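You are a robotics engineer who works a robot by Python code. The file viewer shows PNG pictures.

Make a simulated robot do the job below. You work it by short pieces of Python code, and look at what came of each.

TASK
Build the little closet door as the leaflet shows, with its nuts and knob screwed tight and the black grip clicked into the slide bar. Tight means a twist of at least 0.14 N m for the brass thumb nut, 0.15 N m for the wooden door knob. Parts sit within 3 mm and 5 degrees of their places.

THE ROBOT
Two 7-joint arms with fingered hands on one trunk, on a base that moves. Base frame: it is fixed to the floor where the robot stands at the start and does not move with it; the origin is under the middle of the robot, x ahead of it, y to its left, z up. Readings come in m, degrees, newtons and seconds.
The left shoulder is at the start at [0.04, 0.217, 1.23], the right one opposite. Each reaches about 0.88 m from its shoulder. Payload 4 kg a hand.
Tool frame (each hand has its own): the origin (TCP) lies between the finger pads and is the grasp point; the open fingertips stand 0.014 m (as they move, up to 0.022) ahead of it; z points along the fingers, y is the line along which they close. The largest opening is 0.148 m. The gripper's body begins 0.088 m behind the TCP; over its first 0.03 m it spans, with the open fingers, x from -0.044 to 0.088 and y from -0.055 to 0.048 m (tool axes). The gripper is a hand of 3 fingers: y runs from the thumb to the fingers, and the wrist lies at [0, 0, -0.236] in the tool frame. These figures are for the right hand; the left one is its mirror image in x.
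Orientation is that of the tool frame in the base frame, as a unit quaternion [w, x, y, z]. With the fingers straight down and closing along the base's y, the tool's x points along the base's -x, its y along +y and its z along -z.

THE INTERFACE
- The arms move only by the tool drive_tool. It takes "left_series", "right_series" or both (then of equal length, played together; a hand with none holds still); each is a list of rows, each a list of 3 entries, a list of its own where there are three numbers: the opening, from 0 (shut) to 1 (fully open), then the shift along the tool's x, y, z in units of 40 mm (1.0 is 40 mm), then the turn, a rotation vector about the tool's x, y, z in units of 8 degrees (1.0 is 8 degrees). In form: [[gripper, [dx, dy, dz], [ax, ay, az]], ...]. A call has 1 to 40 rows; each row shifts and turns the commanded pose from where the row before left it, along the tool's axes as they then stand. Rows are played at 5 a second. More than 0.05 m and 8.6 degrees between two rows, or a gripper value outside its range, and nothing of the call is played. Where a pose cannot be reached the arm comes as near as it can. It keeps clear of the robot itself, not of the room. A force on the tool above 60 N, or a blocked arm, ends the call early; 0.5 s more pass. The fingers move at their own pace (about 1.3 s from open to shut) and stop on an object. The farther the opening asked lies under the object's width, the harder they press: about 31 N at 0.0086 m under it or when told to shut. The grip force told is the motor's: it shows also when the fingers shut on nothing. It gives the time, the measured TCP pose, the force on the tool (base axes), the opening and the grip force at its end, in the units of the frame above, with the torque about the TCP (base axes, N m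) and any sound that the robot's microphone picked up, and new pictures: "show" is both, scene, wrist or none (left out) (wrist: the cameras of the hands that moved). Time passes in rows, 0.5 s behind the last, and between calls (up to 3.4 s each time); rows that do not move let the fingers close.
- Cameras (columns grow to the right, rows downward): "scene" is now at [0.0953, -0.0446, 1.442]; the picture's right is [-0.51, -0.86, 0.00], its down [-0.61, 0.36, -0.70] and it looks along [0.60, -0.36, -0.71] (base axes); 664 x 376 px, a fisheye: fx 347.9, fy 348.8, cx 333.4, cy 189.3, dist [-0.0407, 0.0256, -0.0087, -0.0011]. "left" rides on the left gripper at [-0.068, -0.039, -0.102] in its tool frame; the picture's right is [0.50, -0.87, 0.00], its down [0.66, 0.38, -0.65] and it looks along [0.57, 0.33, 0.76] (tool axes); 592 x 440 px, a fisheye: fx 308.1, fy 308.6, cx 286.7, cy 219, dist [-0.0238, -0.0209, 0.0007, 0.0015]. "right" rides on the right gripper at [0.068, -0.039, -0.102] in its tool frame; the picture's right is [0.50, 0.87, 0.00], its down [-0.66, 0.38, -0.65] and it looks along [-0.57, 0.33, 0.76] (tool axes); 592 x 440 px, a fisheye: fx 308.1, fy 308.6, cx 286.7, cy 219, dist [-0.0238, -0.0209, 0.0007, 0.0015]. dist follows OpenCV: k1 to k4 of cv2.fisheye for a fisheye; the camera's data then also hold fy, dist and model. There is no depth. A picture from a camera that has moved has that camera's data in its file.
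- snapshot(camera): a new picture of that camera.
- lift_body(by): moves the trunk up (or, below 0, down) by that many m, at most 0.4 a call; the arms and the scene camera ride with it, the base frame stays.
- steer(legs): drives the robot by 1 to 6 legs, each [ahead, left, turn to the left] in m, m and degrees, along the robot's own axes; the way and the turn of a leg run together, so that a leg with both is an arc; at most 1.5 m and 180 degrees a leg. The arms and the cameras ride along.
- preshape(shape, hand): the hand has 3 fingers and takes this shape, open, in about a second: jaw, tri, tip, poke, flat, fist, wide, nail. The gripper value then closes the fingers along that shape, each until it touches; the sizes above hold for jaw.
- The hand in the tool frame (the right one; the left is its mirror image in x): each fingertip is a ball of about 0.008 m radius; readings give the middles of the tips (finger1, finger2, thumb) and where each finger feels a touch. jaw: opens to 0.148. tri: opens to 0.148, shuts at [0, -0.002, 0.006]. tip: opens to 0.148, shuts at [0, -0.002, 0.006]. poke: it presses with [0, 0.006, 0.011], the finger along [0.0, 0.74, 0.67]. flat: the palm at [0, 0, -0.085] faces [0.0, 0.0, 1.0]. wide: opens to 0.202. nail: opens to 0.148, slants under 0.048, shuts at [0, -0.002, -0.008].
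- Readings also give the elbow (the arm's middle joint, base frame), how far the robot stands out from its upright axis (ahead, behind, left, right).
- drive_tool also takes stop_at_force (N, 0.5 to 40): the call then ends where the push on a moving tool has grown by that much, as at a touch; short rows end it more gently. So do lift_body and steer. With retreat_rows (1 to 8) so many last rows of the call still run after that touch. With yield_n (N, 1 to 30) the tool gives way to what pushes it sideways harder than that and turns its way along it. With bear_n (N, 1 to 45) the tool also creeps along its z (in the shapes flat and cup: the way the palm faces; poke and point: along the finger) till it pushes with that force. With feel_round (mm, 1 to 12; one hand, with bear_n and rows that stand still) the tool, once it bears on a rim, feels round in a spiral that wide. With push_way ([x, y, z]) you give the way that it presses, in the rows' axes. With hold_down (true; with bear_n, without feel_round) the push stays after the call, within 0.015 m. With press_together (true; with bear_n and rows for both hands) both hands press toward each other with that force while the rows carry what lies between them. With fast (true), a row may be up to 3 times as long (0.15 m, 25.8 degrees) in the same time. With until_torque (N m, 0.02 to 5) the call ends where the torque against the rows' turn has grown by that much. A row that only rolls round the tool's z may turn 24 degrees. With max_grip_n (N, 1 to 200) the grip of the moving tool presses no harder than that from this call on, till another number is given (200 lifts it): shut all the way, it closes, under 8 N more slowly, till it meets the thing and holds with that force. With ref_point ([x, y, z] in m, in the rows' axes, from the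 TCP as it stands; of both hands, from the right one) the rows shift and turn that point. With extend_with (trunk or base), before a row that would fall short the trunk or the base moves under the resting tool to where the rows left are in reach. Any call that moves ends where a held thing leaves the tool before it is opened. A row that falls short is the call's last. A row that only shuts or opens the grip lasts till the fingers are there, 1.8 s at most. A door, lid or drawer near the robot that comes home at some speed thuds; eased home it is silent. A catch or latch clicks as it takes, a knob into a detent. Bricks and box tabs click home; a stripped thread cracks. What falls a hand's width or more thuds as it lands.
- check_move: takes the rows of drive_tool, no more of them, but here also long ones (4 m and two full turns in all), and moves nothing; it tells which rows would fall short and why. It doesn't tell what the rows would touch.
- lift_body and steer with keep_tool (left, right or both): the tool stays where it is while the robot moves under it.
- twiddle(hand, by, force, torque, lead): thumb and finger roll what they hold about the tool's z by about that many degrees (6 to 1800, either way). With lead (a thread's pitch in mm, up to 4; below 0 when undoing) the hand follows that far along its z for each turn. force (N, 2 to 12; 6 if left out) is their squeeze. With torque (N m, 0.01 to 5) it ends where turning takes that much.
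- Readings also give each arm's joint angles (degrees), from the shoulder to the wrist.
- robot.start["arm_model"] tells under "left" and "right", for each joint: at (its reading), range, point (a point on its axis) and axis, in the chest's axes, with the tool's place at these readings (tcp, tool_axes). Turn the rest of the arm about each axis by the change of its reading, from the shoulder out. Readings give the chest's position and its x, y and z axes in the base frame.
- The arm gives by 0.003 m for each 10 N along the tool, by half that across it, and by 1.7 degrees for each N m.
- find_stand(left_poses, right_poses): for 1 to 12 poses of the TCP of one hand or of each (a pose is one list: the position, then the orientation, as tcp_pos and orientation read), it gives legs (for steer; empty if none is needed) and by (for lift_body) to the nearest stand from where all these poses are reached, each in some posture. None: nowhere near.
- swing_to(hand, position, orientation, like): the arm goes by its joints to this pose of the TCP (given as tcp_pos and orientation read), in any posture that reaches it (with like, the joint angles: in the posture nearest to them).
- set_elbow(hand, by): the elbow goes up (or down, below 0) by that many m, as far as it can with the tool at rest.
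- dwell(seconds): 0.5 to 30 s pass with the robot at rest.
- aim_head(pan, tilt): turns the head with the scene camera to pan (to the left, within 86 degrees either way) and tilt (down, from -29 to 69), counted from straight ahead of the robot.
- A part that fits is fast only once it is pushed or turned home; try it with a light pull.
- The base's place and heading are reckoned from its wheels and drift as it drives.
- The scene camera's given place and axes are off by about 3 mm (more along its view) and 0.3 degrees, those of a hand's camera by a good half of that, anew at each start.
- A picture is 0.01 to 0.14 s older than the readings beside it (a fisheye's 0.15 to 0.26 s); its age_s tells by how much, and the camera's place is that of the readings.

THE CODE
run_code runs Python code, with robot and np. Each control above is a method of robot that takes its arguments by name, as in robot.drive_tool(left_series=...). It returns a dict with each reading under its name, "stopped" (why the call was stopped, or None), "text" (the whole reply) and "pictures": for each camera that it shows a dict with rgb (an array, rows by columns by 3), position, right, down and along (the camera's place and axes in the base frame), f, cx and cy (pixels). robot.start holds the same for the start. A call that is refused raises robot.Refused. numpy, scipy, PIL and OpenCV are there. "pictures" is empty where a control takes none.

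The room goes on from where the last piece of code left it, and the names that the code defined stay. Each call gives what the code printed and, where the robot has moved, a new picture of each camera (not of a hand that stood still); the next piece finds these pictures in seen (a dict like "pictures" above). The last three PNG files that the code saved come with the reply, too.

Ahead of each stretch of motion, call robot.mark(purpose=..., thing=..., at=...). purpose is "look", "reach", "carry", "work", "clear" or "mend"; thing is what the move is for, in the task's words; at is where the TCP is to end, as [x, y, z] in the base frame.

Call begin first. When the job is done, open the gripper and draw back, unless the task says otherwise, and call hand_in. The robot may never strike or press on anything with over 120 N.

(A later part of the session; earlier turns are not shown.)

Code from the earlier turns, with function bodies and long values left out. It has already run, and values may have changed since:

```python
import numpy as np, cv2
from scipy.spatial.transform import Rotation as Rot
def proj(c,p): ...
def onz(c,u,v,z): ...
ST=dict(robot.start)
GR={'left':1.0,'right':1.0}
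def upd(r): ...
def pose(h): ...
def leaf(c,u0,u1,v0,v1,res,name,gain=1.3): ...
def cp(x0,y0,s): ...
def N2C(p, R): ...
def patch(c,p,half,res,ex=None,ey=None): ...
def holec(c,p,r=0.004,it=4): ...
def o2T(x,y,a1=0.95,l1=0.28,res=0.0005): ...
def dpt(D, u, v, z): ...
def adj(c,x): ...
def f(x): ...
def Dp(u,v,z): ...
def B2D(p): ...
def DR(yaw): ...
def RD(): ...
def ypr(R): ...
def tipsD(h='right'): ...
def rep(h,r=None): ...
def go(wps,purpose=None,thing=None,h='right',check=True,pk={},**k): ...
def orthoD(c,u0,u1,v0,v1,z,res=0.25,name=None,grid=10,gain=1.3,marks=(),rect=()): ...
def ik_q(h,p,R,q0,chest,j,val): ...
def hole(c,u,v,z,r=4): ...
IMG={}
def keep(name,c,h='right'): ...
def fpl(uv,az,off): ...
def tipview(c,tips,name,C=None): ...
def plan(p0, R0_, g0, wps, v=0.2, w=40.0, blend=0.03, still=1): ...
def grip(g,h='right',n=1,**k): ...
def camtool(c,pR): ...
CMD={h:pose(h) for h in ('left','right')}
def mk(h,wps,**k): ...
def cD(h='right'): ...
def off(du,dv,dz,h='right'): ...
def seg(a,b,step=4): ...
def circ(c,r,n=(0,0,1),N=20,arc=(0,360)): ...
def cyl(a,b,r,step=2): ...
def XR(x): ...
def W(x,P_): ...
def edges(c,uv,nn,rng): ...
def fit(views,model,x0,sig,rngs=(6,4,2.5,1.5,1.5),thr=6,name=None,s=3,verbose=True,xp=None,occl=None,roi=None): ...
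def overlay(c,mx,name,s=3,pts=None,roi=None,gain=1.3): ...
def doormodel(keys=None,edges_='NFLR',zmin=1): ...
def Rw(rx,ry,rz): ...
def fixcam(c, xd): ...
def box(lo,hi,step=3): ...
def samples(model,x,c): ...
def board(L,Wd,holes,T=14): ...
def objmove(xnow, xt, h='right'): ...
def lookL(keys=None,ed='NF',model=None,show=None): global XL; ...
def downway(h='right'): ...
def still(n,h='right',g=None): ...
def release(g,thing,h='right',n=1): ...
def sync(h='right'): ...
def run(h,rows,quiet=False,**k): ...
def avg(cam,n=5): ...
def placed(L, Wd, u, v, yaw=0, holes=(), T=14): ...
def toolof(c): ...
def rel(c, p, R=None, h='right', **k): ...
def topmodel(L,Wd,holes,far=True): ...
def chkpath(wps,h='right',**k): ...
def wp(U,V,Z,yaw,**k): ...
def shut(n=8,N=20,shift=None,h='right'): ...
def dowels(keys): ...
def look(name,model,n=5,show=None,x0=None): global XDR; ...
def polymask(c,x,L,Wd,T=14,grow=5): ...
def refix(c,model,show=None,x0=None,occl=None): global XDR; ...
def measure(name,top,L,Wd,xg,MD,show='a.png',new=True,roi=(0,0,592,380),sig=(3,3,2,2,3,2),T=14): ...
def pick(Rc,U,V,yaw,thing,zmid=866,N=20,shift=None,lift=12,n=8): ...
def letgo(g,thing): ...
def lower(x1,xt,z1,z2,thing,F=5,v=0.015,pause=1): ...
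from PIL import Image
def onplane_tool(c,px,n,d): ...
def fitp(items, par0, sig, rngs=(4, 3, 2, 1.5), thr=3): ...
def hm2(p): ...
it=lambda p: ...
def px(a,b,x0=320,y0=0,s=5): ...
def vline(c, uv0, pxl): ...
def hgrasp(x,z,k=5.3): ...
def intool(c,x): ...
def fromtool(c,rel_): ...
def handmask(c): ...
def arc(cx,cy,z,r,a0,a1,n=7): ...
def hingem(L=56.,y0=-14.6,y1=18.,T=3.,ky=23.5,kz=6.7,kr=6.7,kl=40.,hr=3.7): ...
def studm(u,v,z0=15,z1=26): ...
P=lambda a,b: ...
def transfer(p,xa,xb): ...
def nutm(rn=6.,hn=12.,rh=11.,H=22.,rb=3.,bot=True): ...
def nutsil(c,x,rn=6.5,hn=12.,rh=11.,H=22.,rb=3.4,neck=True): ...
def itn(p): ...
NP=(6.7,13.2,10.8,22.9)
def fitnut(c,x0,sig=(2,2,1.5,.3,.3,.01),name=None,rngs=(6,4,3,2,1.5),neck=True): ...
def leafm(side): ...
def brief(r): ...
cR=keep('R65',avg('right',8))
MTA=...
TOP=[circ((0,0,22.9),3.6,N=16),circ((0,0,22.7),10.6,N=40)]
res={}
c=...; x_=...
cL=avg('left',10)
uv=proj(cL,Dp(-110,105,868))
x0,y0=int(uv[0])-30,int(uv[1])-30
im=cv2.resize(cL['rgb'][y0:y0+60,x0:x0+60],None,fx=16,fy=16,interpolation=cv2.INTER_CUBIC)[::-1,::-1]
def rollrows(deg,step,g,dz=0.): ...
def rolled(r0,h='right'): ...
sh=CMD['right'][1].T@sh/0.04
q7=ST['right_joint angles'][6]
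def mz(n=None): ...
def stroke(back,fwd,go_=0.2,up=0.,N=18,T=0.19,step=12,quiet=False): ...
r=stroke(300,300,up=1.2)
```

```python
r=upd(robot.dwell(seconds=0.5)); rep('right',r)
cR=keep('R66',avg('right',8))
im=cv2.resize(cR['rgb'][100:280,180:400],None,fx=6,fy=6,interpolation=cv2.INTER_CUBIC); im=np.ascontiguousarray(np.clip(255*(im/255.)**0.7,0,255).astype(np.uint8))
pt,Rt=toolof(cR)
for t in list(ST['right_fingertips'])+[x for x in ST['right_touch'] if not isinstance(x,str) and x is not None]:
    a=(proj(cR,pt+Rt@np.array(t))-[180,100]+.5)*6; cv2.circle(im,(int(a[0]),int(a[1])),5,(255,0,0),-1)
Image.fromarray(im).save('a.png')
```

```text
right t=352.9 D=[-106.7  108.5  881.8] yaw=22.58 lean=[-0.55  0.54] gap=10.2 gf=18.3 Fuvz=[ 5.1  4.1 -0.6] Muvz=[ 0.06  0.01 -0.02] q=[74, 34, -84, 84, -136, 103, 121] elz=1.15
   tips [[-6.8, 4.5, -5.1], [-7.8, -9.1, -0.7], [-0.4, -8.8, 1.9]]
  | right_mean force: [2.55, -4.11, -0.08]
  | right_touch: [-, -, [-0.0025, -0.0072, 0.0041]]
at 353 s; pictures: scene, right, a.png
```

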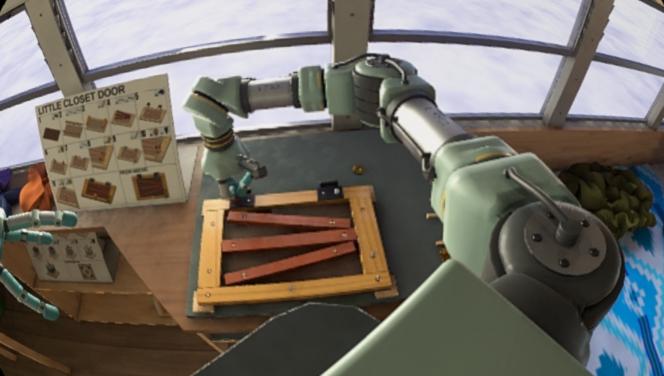

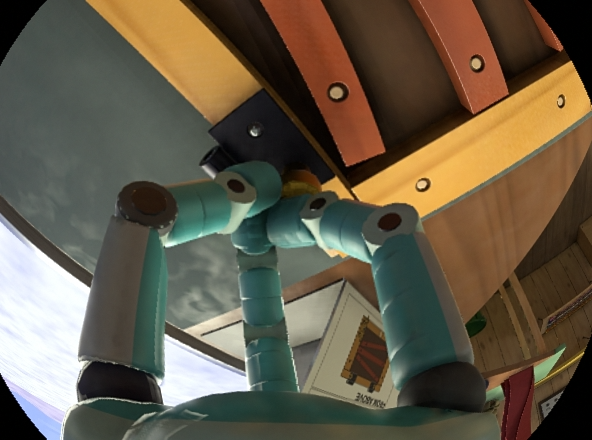

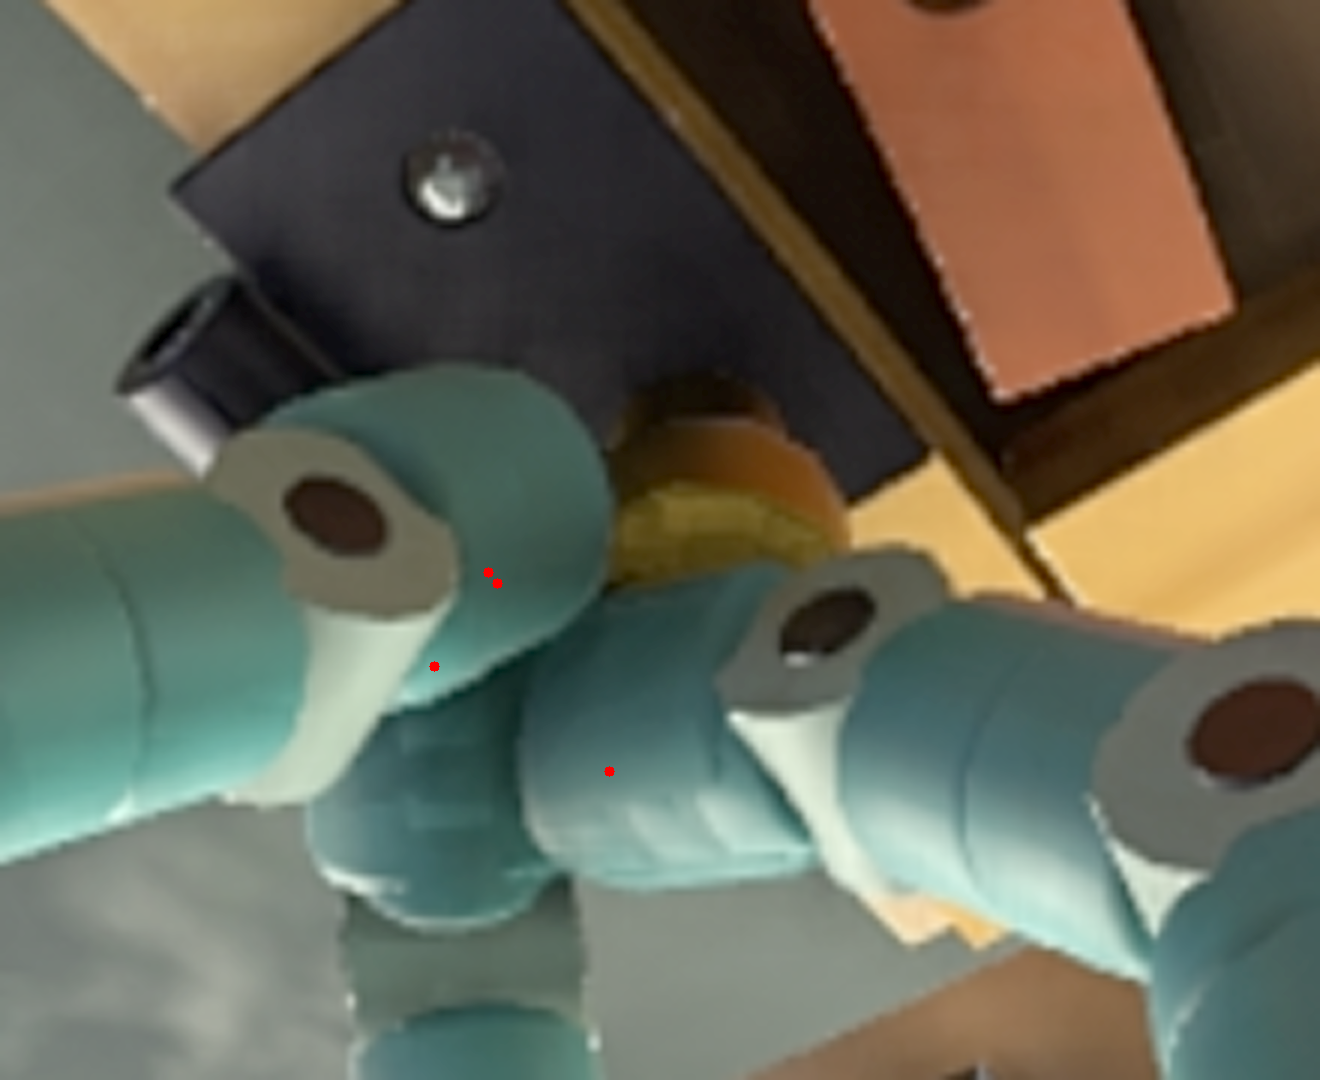

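```python
CMD['right']=(Dp(-110.9,104.2,884),DR(22.9))
robot.mark(purpose='mend',thing='brass thumb nut',at=[float(x) for x in Dp(-110,105,888)])
r=run('right',[[0.24,[0,0,-2.5/40],[0,0,0]]]*2+still(3,g=0.24))
sync('right')
cR=keep('R67',avg('right',8))
xd=fit(cR,MTA,[0,0,839.5,0,0,0],[3,3,2,.15,.15,.2],rngs=(6,4,3,2,1.5),name='a.png',roi=(120,0,592,330))
s_=B2D(W(xd,np.array([-110,105,17.])))
xn=fitnut(cR,[*s_,0,0,0],sig=(.3,.3,2,.2,.2,.01),name='b.png'); print(xn[:3]-s_,intool(cR,xn)[0])
```

```text
right t=354.1 D=[-109.2  104.3  887.5] yaw=22.81 lean=[-0.62  0.39] gap=35.8 gf=0.0 Fuvz=[-0.3  0.1  0.3] Muvz=[ 0.03 -0.01  0.01] q=[75, 34, -84, 85, -135, 104, 121] elz=1.15
   tips [[23.7, 13.3, 6.1], [-23.2, 12.5, 6.5], [-0.4, -25.7, 6.3]]
  | right_mean force: [0.65, -0.2, 0.95]
fit [ -0.22  -1.55 840.32  -0.12   0.01   0.42] sd [0.11 0.15 0.29 0.1  0.11 0.08] n 126 med 0.31
fit [-110.34  102.25  858.29    0.05    0.07    0.  ] sd [0.18 0.13 0.3  0.19 0.19 0.01] n 126 med 0.35
[ 0.6526 -0.4104  1.1719] [ 2.7695  2.0393 30.2896]
at 354 s; pictures: scene, right, a.png, b.png
```

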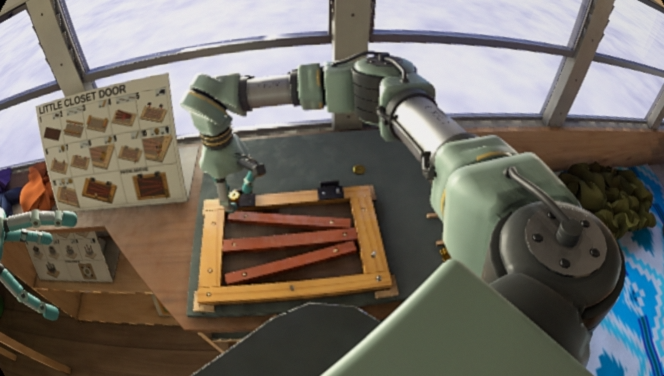

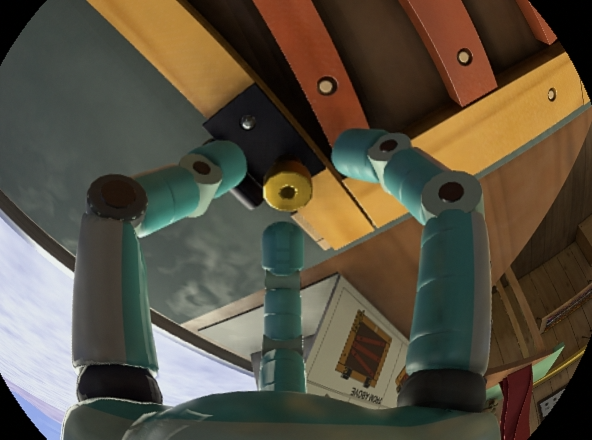

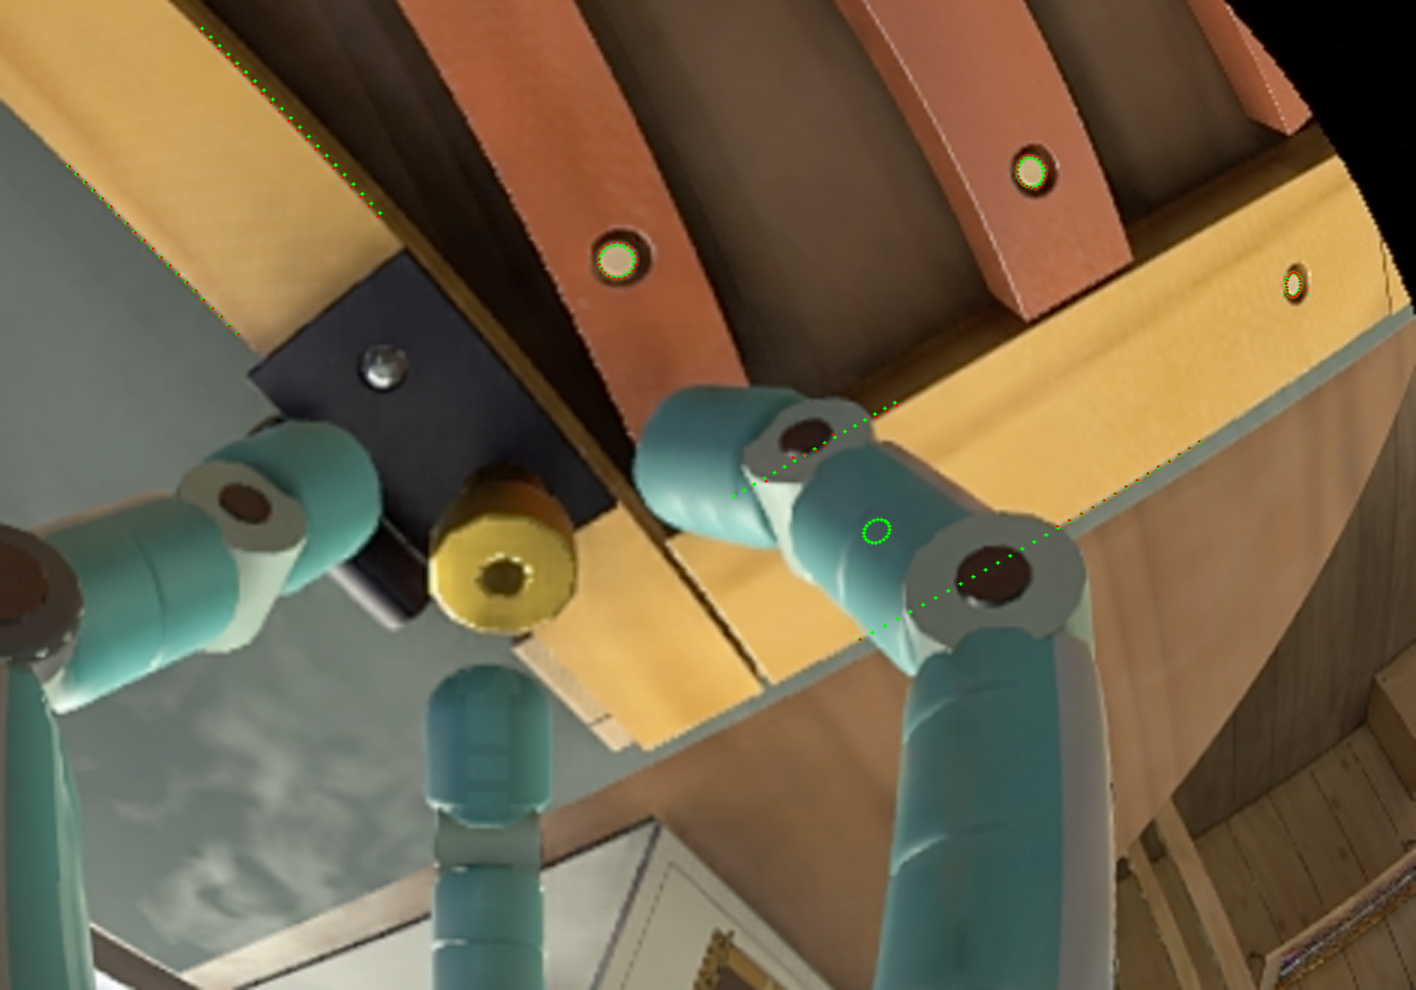

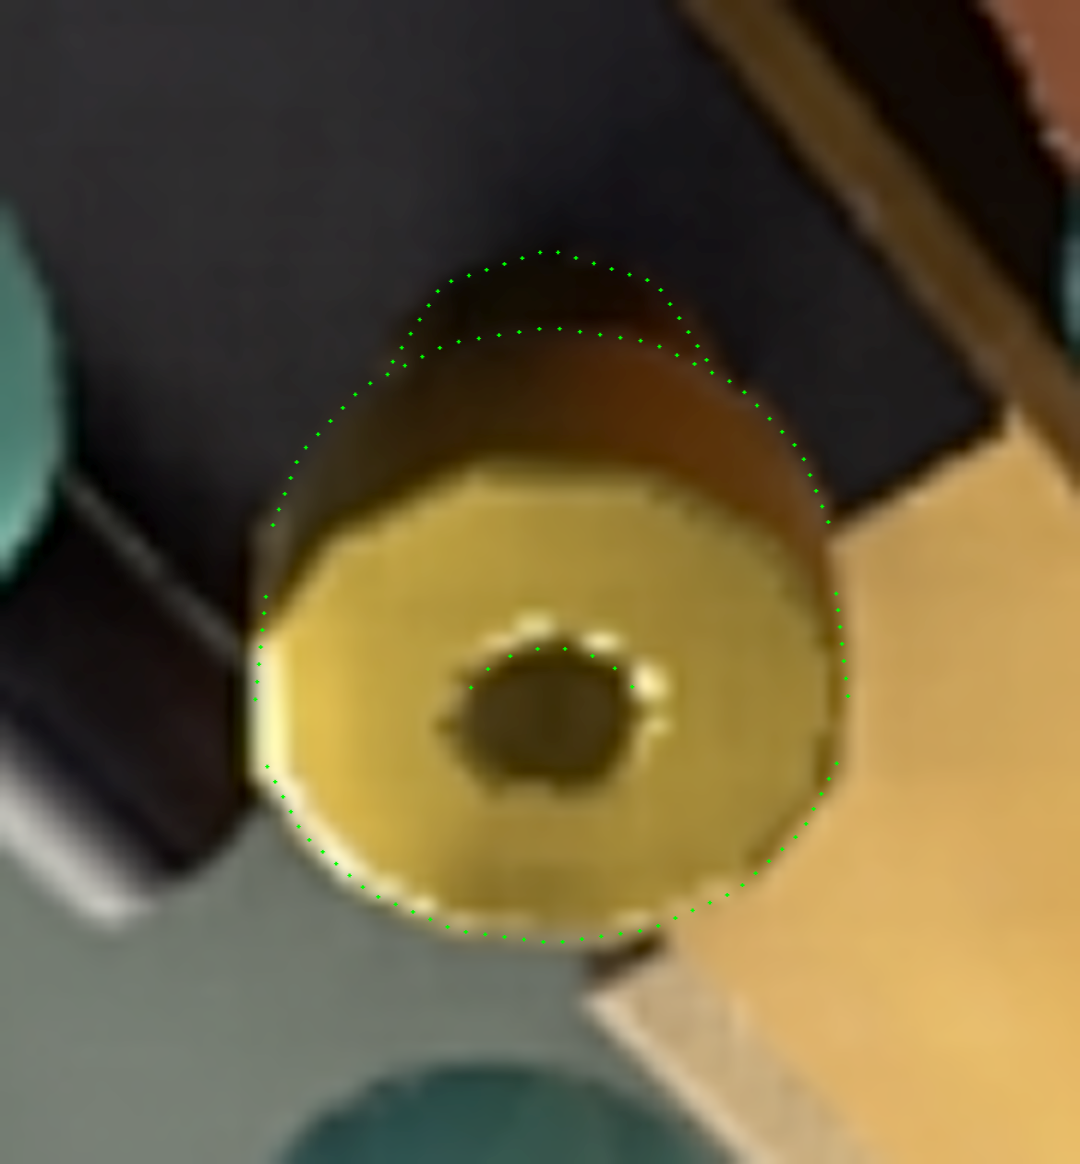

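```python
pt,Rt=toolof(cR)
ntrue=pt+Rt@(np.array([1.9,2.4,31.3])/1000)
r=go([rel(cR,ntrue+[0,0,0.028],DR(36),v=0.02),rel(cR,ntrue+[0,0,0.0238],DR(40),v=0.02)],'mend','brass thumb nut',pk=dict(blend=0.002,still=1),quiet=True)
robot.mark(purpose='work',thing='brass thumb nut',at=[float(x) for x in CMD['right'][0]])
r=run('right',still(3,g=0.0),max_grip_n=16)
y0=ypr(pose('right')[1])[0]
r=run('right',rollrows(40,4,0.0),until_torque=0.19); print('turned',(y0-ypr(pose('right')[1])[0])%360)
robot.mark(purpose='clear',thing='brass thumb nut',at=[float(x) for x in CMD['right'][0]])
r=run('right',still(2,g=0.26))
```

```text
right t=357.1 D=[-111.4  102.6  880.5] yaw=39.71 lean=[0.05 0.15] gap=15.4 gf=12.0 Fuvz=[ 1.3  0.4 -0.1] Muvz=[ 0.01  0.   -0.03] q=[76, 33, -87, 84, -133, 101, 105] elz=1.16
   tips [[12.7, 7.5, 4.6], [-13.7, 8.6, 5.7], [-1.0, -15.9, 5.6]]
  | right_mean force: [0.09, -0.43, 0.49]
  | right_touch: [[0.0076, 0.0056, 0.0046], [-0.0098, 0.0059, 0.0056], [-0.0007, -0.0104, 0.0062]]
right t=359.2 D=[-112.4  102.7  880.5] yaw=18.34 lean=[0.08 0.14] gap=15.3 gf=15.6 Fuvz=[-1.3  1.2  0. ] Muvz=[-0.01 -0.01  0.22] q=[74, 32, -84, 84, -136, 104, 125] elz=1.15
   tips [[12.8, 5.6, 4.8], [-10.8, 10.8, 5.9], [-1.0, -15.9, 5.6]]
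  STOPPED: stopped in row 7 (right hand): the torque grew by the amount asked; the commanded pose is now the measured one
  | right_touch: [[0.0084, 0.0032, 0.0049], [-0.0077, 0.0064, 0.0055], [0.0012, -0.0109, 0.0057]]
  | stopped in row 7 (right hand): the torque grew by the amount asked; the commanded pose is now the measured one
turned 21.37
right t=361.1 D=[-110.8  103.5  880.4] yaw=17.76 lean=[0.11 0.03] gap=38.8 gf=0.2 Fuvz=[0.3 0.9 0. ] Muvz=[0.03 0.01 0.01] q=[74, 32, -84, 84, -136, 104, 125] elz=1.15
   tips [[22.9, 13.1, 6.7], [-22.7, 13.3, 4.7], [0.3, -27.0, 5.9]]
  | right_mean force: [0.36, 0.6, -0.1]
at 361 s; pictures: scene, right
```

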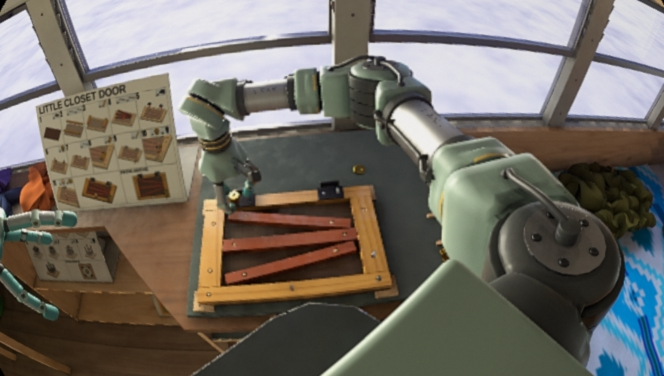

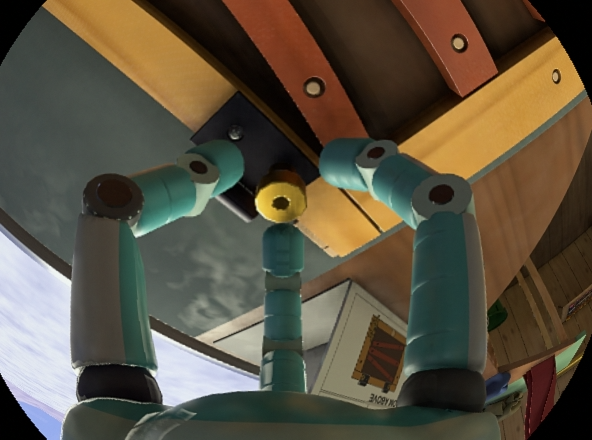

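```python
sync('right')
robot.mark(purpose='clear',thing='brass thumb nut',at=[float(x) for x in off(0,0,28)])
r=go([dict(p=off(0,0,30),v=0.1),wp(425,210,905,140,g=0.27),wp(434.5,211.4,880,146,v=0.06)],'reach','brass thumb nut',pk=dict(v=0.22,blend=0.012,still=3))
cR=keep('R68',avg('right',8))
xn=fitnut(cR,[434.5,211.4,831.2,0,0,0],sig=(3,3,.3,.1,.1,.01),name='a.png',rngs=(8,6,4,3,2)); print(intool(cR,xn)[0],B2D(toolof(cR)[0]))
```

```text
right t=366.5 D=[434.3 210.6 878. ] yaw=145.94 lean=[-0.19  0.26] gap=40.8 gf=0.1 Fuvz=[-0.2 -0.2  0.1] Muvz=[0.03 0.03 0.03] q=[72, 86, -95, 67, -105, 81, -65] elz=1.21
   tips [[24.6, 13.7, 6.0], [-24.5, 13.9, 4.3], [-0.2, -27.7, 5.8]]
  | right_mean force: [0.0, 0.0, -0.02]
fit [433.32 213.03 831.47   0.01  -0.01  -0.  ] sd [0.07 0.16 0.26 0.1  0.1  0.01] n 118 med 0.17
[ 2.3532 -0.7236 47.3726] [432.7237 210.463  878.8308]
at 366 s; pictures: scene, right, a.png
```

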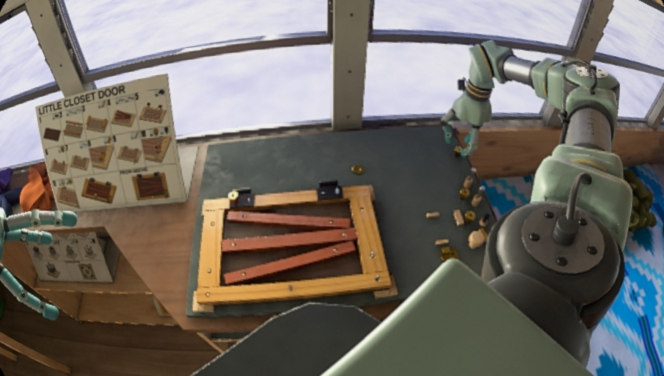

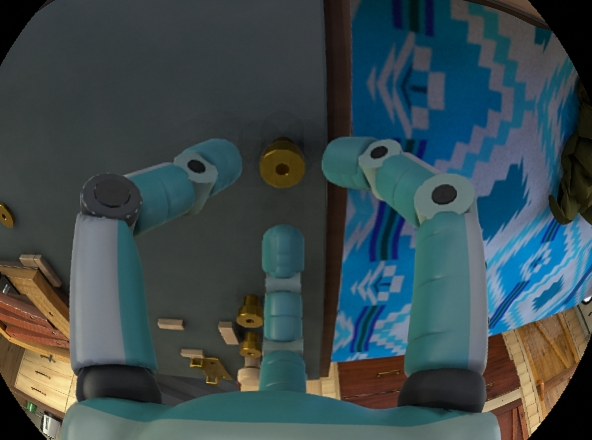

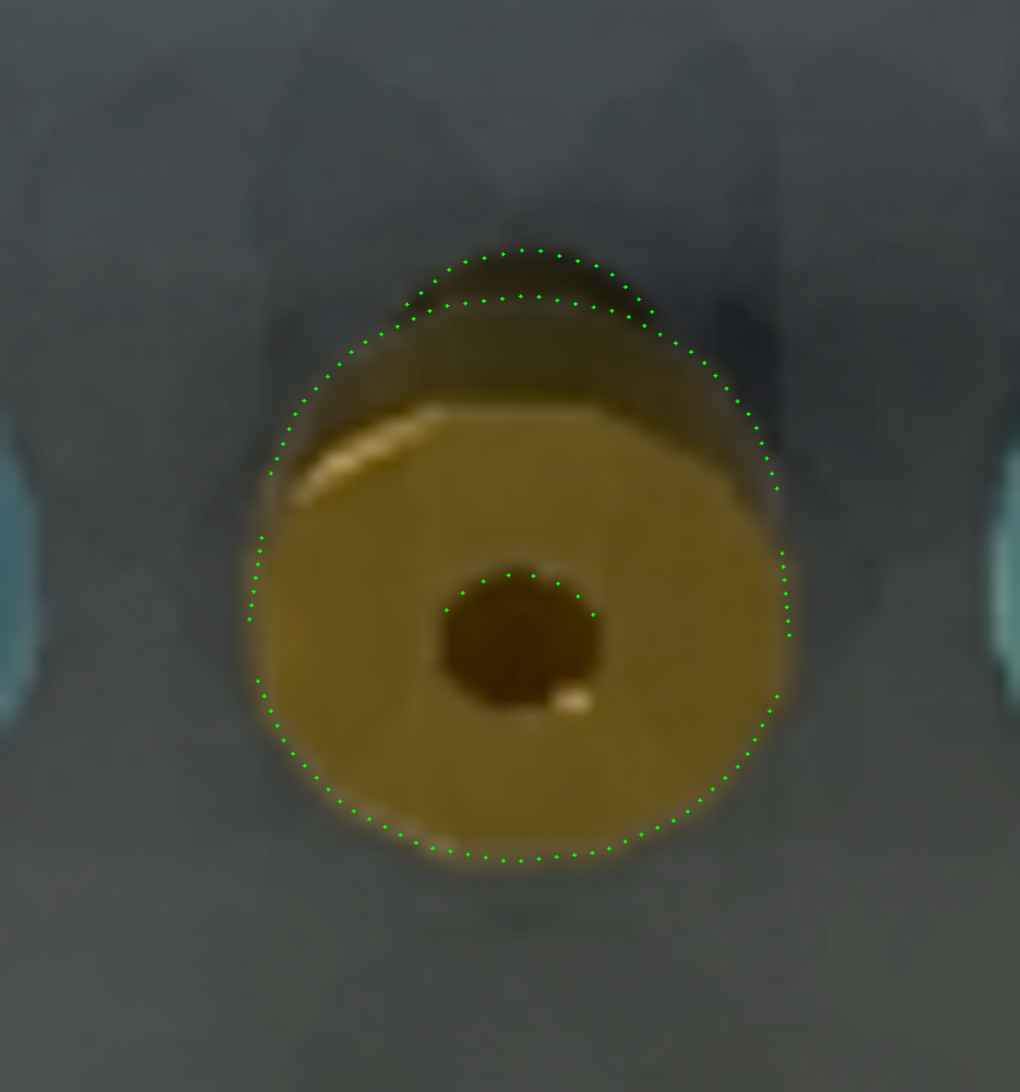

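```python
def picknut(c,xn,yaw,depth=24.3,name='R'):
    r=go([rel(c,Dp(xn[0],xn[1],xn[2]+depth+7),DR(yaw),v=0.05),rel(c,Dp(xn[0],xn[1],xn[2]+depth),DR(yaw),v=0.03)],'reach','brass thumb nut',pk=dict(blend=0.004,still=2),quiet=True)
    c=keep(name,avg('right',5))
    x=fitnut(c,fromtool(c,(np.array([0,0,depth]),toolof(c)[1].T@RD())),sig=(2,2,.05,.1,.1,.01)); e=intool(c,x); print('in tool',e[0])
    return c,e
cR,RELN=picknut(cR,xn,146,name='R69')
if np.hypot(*RELN[0][:2])<1.6:
    r=run('right',still(5,g=0.0),max_grip_n=10)
    r=go([dict(p=off(-2,0,15),v=0.05),wp(400,200,908,160),wp(110,105,914,272),wp(110,105,907,275,v=0.04)],'carry','brass thumb nut',pk=dict(v=0.2,blend=0.012,still=3))
    cR=keep('R70',avg('right',8))
    xn=fitnut(cR,fromtool(cR,RELN),sig=(2,2,.05,.1,.1,.01)); print(intool(cR,xn)[0])
    MTR1=[seg((25,90,14),(62,90,14),2),seg((25,120,14),(62,120,14),2),circ((88.3,32.8,14),2.6),circ((110,0,14),2.6),circ((88.3,-32.8,14),2.6),seg((135,-20,14),(135,20,14),3),seg((180,-40,14),(180,10,14),4),seg((160,120,14),(178,120,14),3)]
    x70=fit(cR,MTR1,[0,0,839.5,0,0,0],[3,3,2,.15,.15,.3],rngs=(6,4,3,2,1.5))
    ST_=studm(110,105,18,26)+[circ((110,105,27.4),2.1),circ((80,105,18.5),2)]
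    overlay(cR,[(nutsil(cR,xn,*NP),xn),(MTR1+ST_,x70)],'a.png',roi=(0,0,420,330))
    overlay(cR,[(nutsil(cR,xn,*NP),xn),(ST_,x70)],'b.png',roi=(235,110,335,230))
```

```text
fit [435.76 214.04 832.75  -0.01   0.     0.  ] sd [0.06 0.07 0.05 0.1  0.1  0.01] n 123 med 0.18
in tool [ 1.4592  1.0342 24.2923]
at 368 s; pictures: scene, right
```

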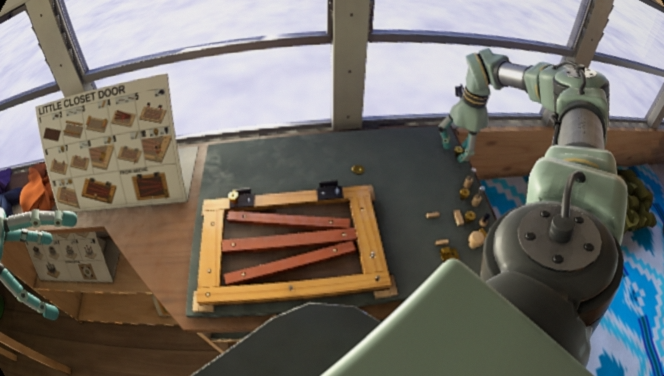

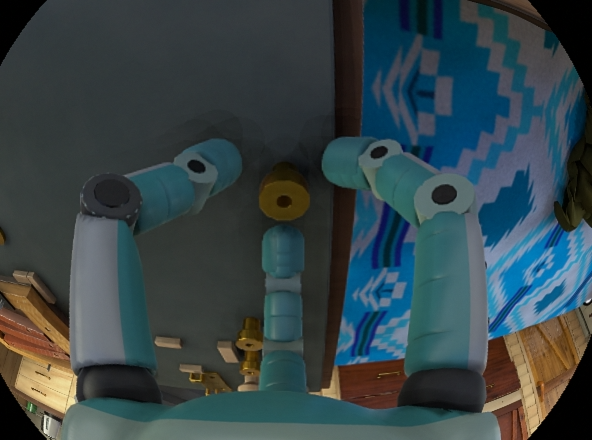

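```python
def pinchnut(e,N=10):
    d=(e[0][:2]-np.array([-0.2,-0.2]))/40
    rows=[[GR['right'],[float(d[0]),float(d[1]),0],[0,0,0]]]+still(5,g=0.0)
    return run('right',rows,max_grip_n=N)
r=pinchnut(RELN)
RELN=(np.array([0,0,24.5]),RELN[1])
r=go([dict(p=off(-2,0,15),v=0.05),wp(400,200,908,160),wp(110,105,914,272),wp(110,105,907,275,v=0.04)],'carry','brass thumb nut',pk=dict(v=0.2,blend=0.012,still=3))
cR=keep('R70',avg('right',8))
xn=fitnut(cR,fromtool(cR,RELN),sig=(2,2,.05,.1,.1,.01)); print(intool(cR,xn)[0])
MTR1=[seg((25,90,14),(62,90,14),2),seg((25,120,14),(62,120,14),2),circ((88.3,32.8,14),2.6),circ((110,0,14),2.6),circ((88.3,-32.8,14),2.6),seg((135,-20,14),(135,20,14),3),seg((180,-40,14),(180,10,14),4),seg((160,120,14),(178,120,14),3)]
x70=fit(cR,MTR1,[0,0,839.5,0,0,0],[3,3,2,.15,.15,.3],rngs=(6,4,3,2,1.5))
ST_=studm(110,105,18,26)+[circ((110,105,27.4),2.1),circ((80,105,18.5),2)]
overlay(cR,[(nutsil(cR,xn,*NP),xn),(MTR1+ST_,x70)],'a.png',roi=(0,0,420,330))
overlay(cR,[(nutsil(cR,xn,*NP),xn),(ST_,x70)],'b.png',roi=(235,110,335,230))
```

```text
right t=369.8 D=[435.9 214.7 856.1] yaw=146.04 lean=[-0.15 -0.21] gap=16.4 gf=10.7 Fuvz=[ 0.6 -0.4 -0.7] Muvz=[ 0.02  0.02 -0.05] q=[69, 84, -96, 62, -101, 78, -66] elz=1.20
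   tips [[11.6, 6.3, 5.5], [-16.2, 8.8, 5.0], [-1.1, -15.2, 5.8]]
  | right_mean force: [0.16, -0.08, 0.21]
  | right_touch: [[0.0068, 0.0043, 0.0062], [-0.0112, 0.0071, 0.0052], [-0.0018, -0.0106, 0.0055]]
right t=374.3 D=[108.2 104.  906.4] yaw=-84.96 lean=[-0.07 -0.09] gap=16.8 gf=10.1 Fuvz=[-1.1  0.2  0.1] Muvz=[-0.   -0.03 -0.01] q=[86, 67, -102, 110, -124, 90, -132] elz=1.22
   tips [[11.1, 7.2, 6.5], [-15.4, 11.4, 5.9], [0.0, -13.8, 5.4]]
  | right_mean force: [-0.01, 0.21, -0.81]
  | right_touch: [[0.0058, 0.0054, 0.0062], [-0.011, 0.0085, 0.0044], [-0.0024, -0.0085, 0.0049]]
fit [112.   105.39 881.26   0.21  -0.27 129.03] sd [0.09 0.1  0.05 0.1  0.1  0.01] n 55 med 0.38
[-0.7193  0.97   24.4995]
fit [ -1.14  -0.15 839.23  -0.2   -0.09   0.11] sd [0.11 0.17 0.32 0.13 0.11 0.12] n 116 med 0.29
at 374 s; pictures: scene, right, a.png, b.png
```

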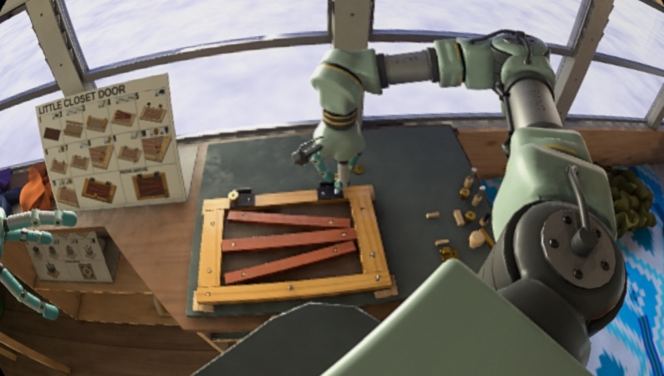

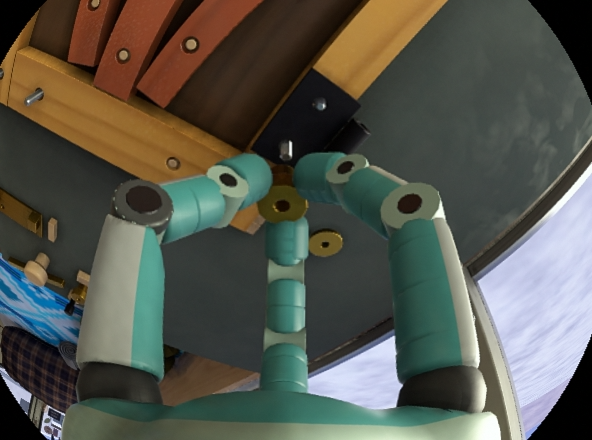

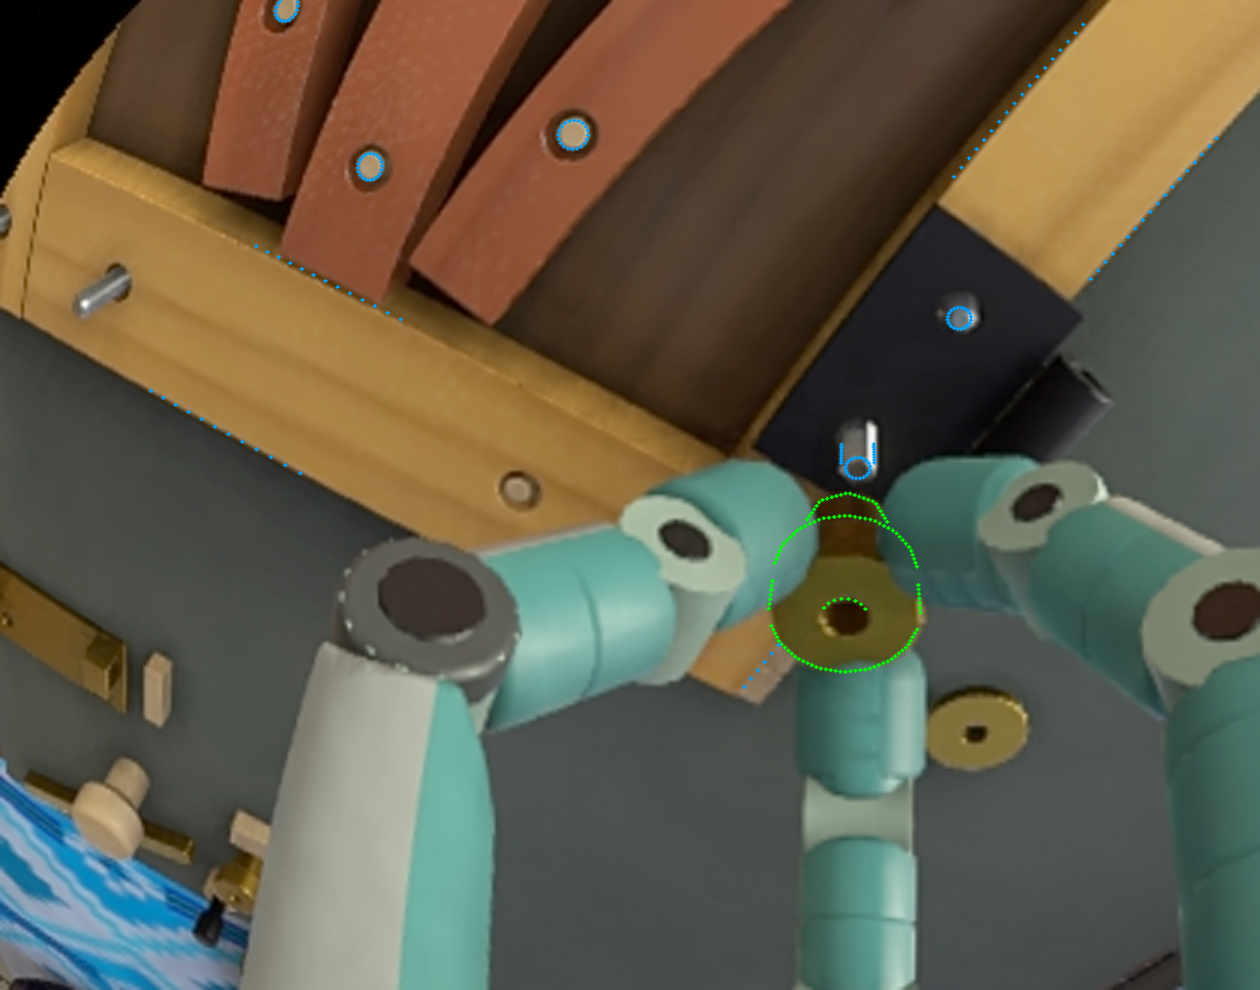

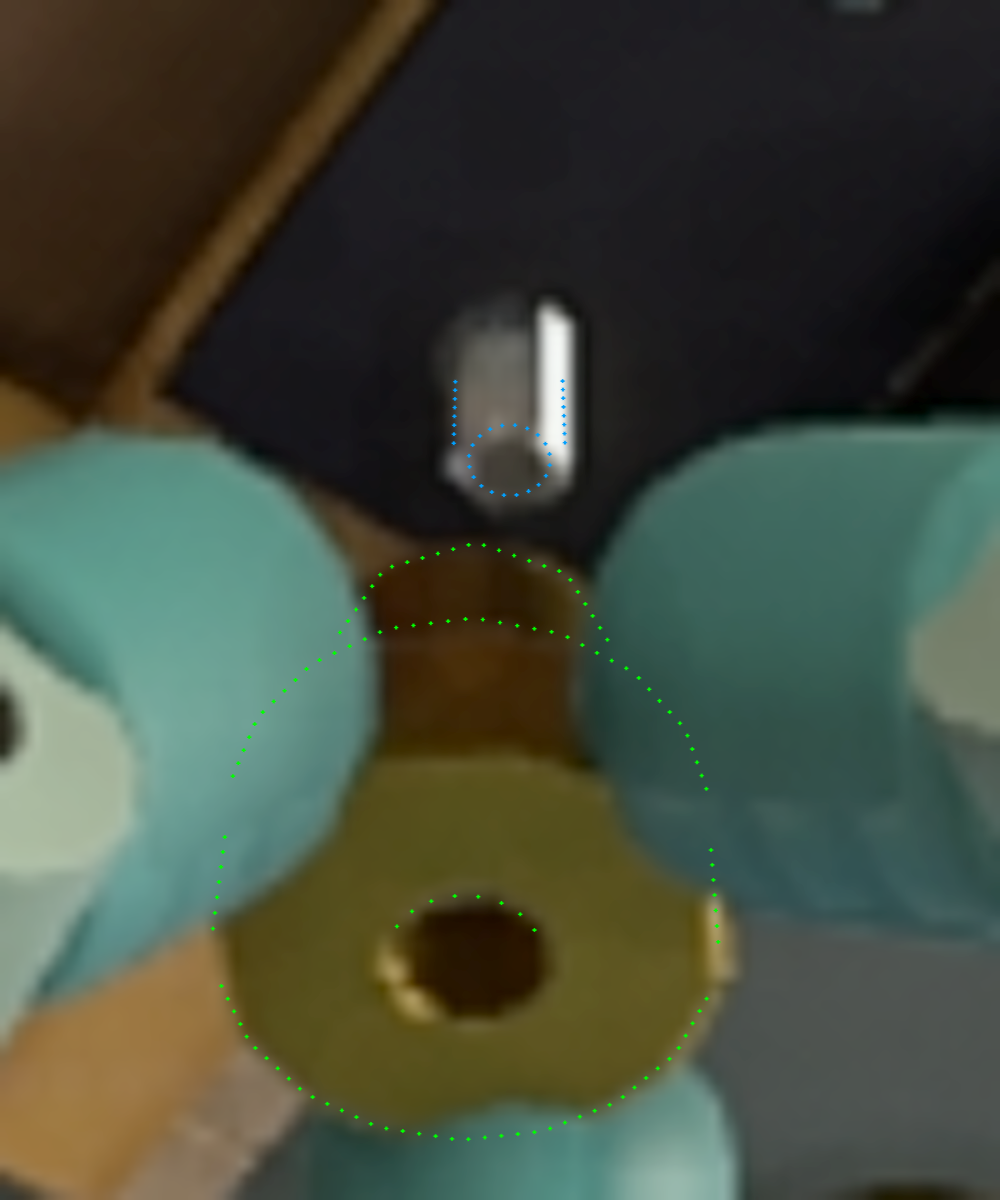

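```python
RELN=(np.array([-2.05,1.8,25.4]),RELN[1]); VIS=intool(cR,xn)[0]
tip=B2D(onz(cR,*px(508,467,235,110,10),(B2D(W(x70,np.array([110,105,27.4])))[2])/1000)); print('tip',tip)
xn=fromtool(cR,RELN)
xt=xn.copy(); xt[:3]=[tip[0],tip[1],tip[2]+3.5]; xt[3:5]=0
a_=xt.copy(); a_[2]+=4
r=go([dict(objmove(xn,a_),v=0.03),dict(objmove(xn,xt),v=0.02)],'carry','brass thumb nut',pk=dict(blend=0.002,still=3))
cR=keep('R71',avg('right',8))
xv=fitnut(cR,fromtool(cR,(VIS,RELN[1])),sig=(2,2,.05,.1,.1,.01)); print(intool(cR,xv)[0]-VIS)
x71=fit(cR,MTR1,x70,[3,3,2,.15,.15,.3],rngs=(6,4,3,2,1.5))
tip2=transfer(tip,x70,x71); xn=fromtool(cR,RELN); print(tip2, xn[:3]-tip2)
overlay(cR,[(nutsil(cR,xn,*NP),xn),([cyl((0,0,-10),(0,0,-1),3,1),circ((0,0,-10.3),3)],[*tip2,0,0,0])],'b.png',roi=(235,110,335,230))
```

```text
tip [108.9972 105.3567 866.4208]
right t=375.8 D=[104.7 104.1 894. ] yaw=-84.96 lean=[ 0.44 -0.17] gap=17.1 gf=10.1 Fuvz=[-0.2 -0.1 -0.2] Muvz=[ 0.01  0.02 -0.02] q=[85, 65, -102, 109, -124, 90, -131] elz=1.21
   tips [[11.7, 7.8, 6.3], [-15.3, 11.7, 5.1], [0.0, -13.8, 5.4]]
  | right_mean force: [-0.32, 0.29, 0.0]
  | right_touch: [[0.0056, 0.0056, 0.0061], [-0.011, 0.0077, 0.0047], [-0.0015, -0.008, 0.0048]]
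fit [107.38 105.4  871.02  -0.02   0.21 128.96] sd [0.09 0.11 0.05 0.1  0.1  0.01] n 57 med 0.39
[-0.2407  0.0625  0.0004]
fit [ -1.51  -0.02 839.96  -0.42  -0.15   0.02] sd [0.11 0.16 0.25 0.12 0.1  0.11] n 126 med 0.28
[108.757  105.419  866.8739] [-0.3494  0.8413  3.248 ]
at 376 s; pictures: scene, right, b.png
```

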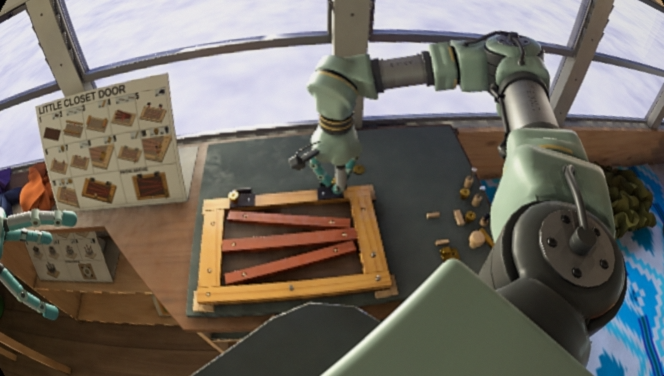

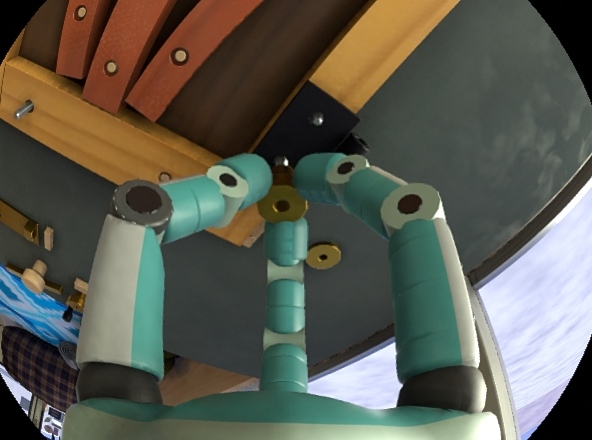

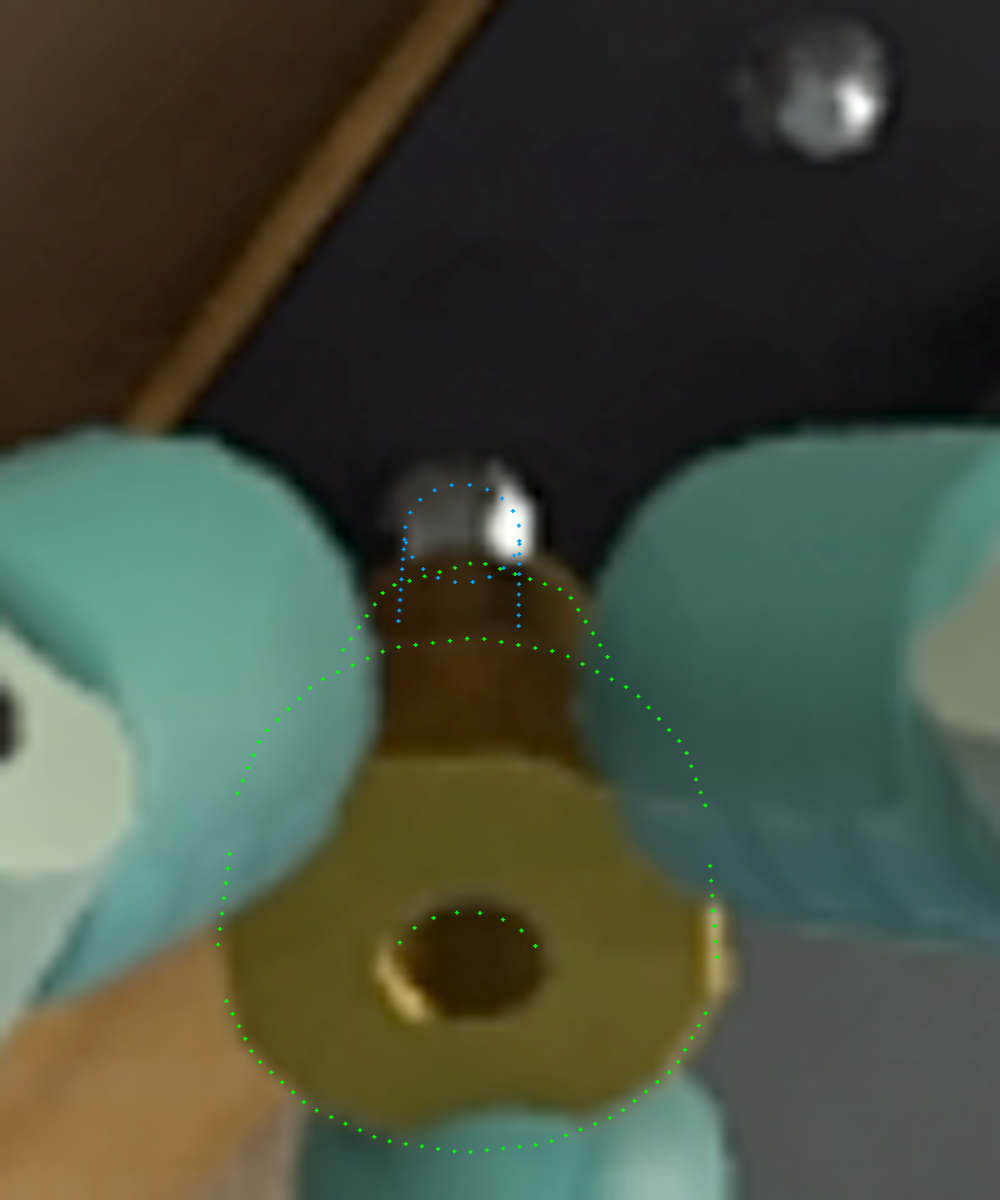

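```python
z0=cD()[2]
r=go([dict(p=off(0.35,-0.8,-1.2),v=0.008),dict(p=off(0.35,-0.8,-14),v=0.008)],'carry','brass thumb nut',pk=dict(blend=0.0005,still=0),stop_at_force=3)
cR=keep('R72',avg('right',8))
x72=fit(cR,MTR1,x71,[3,3,2,.15,.15,.3],rngs=(6,4,3,2,1.5))
tip2=transfer(tip,x70,x72); xn=fromtool(cR,RELN); print(tip2, xn[:3]-tip2, z0-cD()[2])
```

```text
right t=377.5 D=[105.2 101.5 892. ] yaw=-84.96 lean=[ 0.44 -0.17] gap=17.6 gf=10.0 Fuvz=[-0.3  0.6  0.5] Muvz=[0.02 0.01 0.01] q=[85, 65, -102, 109, -124, 89, -131] elz=1.21
   tips [[11.7, 7.8, 6.3], [-15.3, 11.7, 5.1], [0.0, -13.8, 5.4]]
  STOPPED: stopped in row 6 (right hand): the force on the tool changed by as much as was asked; the commanded pose now lies on the row's line, as far along as the tool got
  | right_touch: [[0.0055, 0.0063, 0.0055], [-0.0106, 0.0082, 0.0053], [-0.0025, -0.0091, 0.0048]]
  | stopped in row 6 (right hand): the force on the tool changed by as much as was asked; the commanded pose now lies on the row's line, as far along as the tool got
fit [ -1.92   0.07 838.93  -0.65  -0.16  -0.06] sd [0.11 0.15 0.25 0.12 0.1  0.1 ] n 127 med 0.29
[108.4818 105.4681 865.4418] [-0.4022 -1.0299  0.3659] 4.306901182892034
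at 378 s; pictures: scene, right
```

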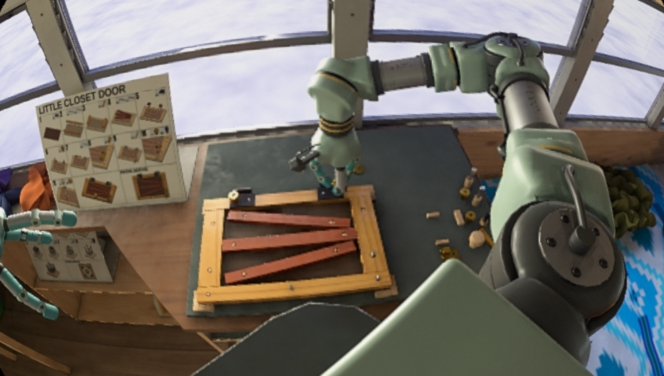

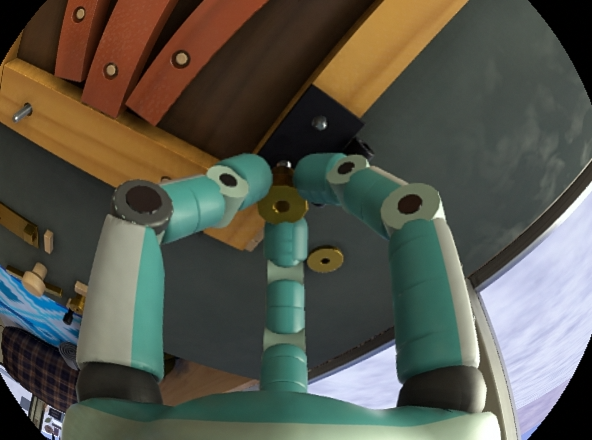

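```python
z0=cD()[2]
r=go([dict(p=off(0.25,0.9,0.3),v=0.004),dict(p=off(0.25,0.9,-10),v=0.008)],'work','brass thumb nut',pk=dict(blend=0.0002,still=0),stop_at_force=3)
cR=keep('R73',avg('right',8))
x73=fit(cR,MTR1,x71,[3,3,2,.15,.15,.3],rngs=(6,4,3,2,1.5))
tip2=transfer(tip,x70,x73); xn=fromtool(cR,RELN); print(tip2, xn[:3]-tip2, z0-cD()[2])
overlay(cR,[(nutsil(cR,xn,*NP),xn),([cyl((0,0,-10),(0,0,-1),3,1),circ((0,0,-10.3),3)],[*tip2,0,0,0])],'b.png',roi=(235,110,335,230))
```

```text
right t=379.9 D=[104.3 103.4 885.2] yaw=-84.96 lean=[ 0.44 -0.17] gap=17.4 gf=10.2 Fuvz=[0.2 0.8 0.9] Muvz=[ 0.02 -0.04 -0.02] q=[84, 65, -102, 109, -124, 88, -131] elz=1.21
   tips [[11.7, 7.8, 6.3], [-15.3, 11.7, 5.1], [0.0, -13.8, 5.4]]
  STOPPED: stopped in row 9 (right hand): the force on the tool changed by as much as was asked; the commanded pose now lies on the row's line, as far along as the tool got
  | right_touch: [[0.006, 0.0062, 0.0064], [-0.0111, 0.0087, 0.0047], [-0.0027, -0.0089, 0.0041]]
  | stopped in row 9 (right hand): the force on the tool changed by as much as was asked; the commanded pose now lies on the row's line, as far along as the tool got
fit [ -1.22   1.54 839.4   -0.65  -0.2   -0.05] sd [0.1  0.14 0.24 0.11 0.09 0.09] n 127 med 0.28
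[109.1588 106.9419 866.003 ] [ 0.0559  0.1618 -6.7975] 6.800000000000068
at 380 s; pictures: scene, right, b.png
```

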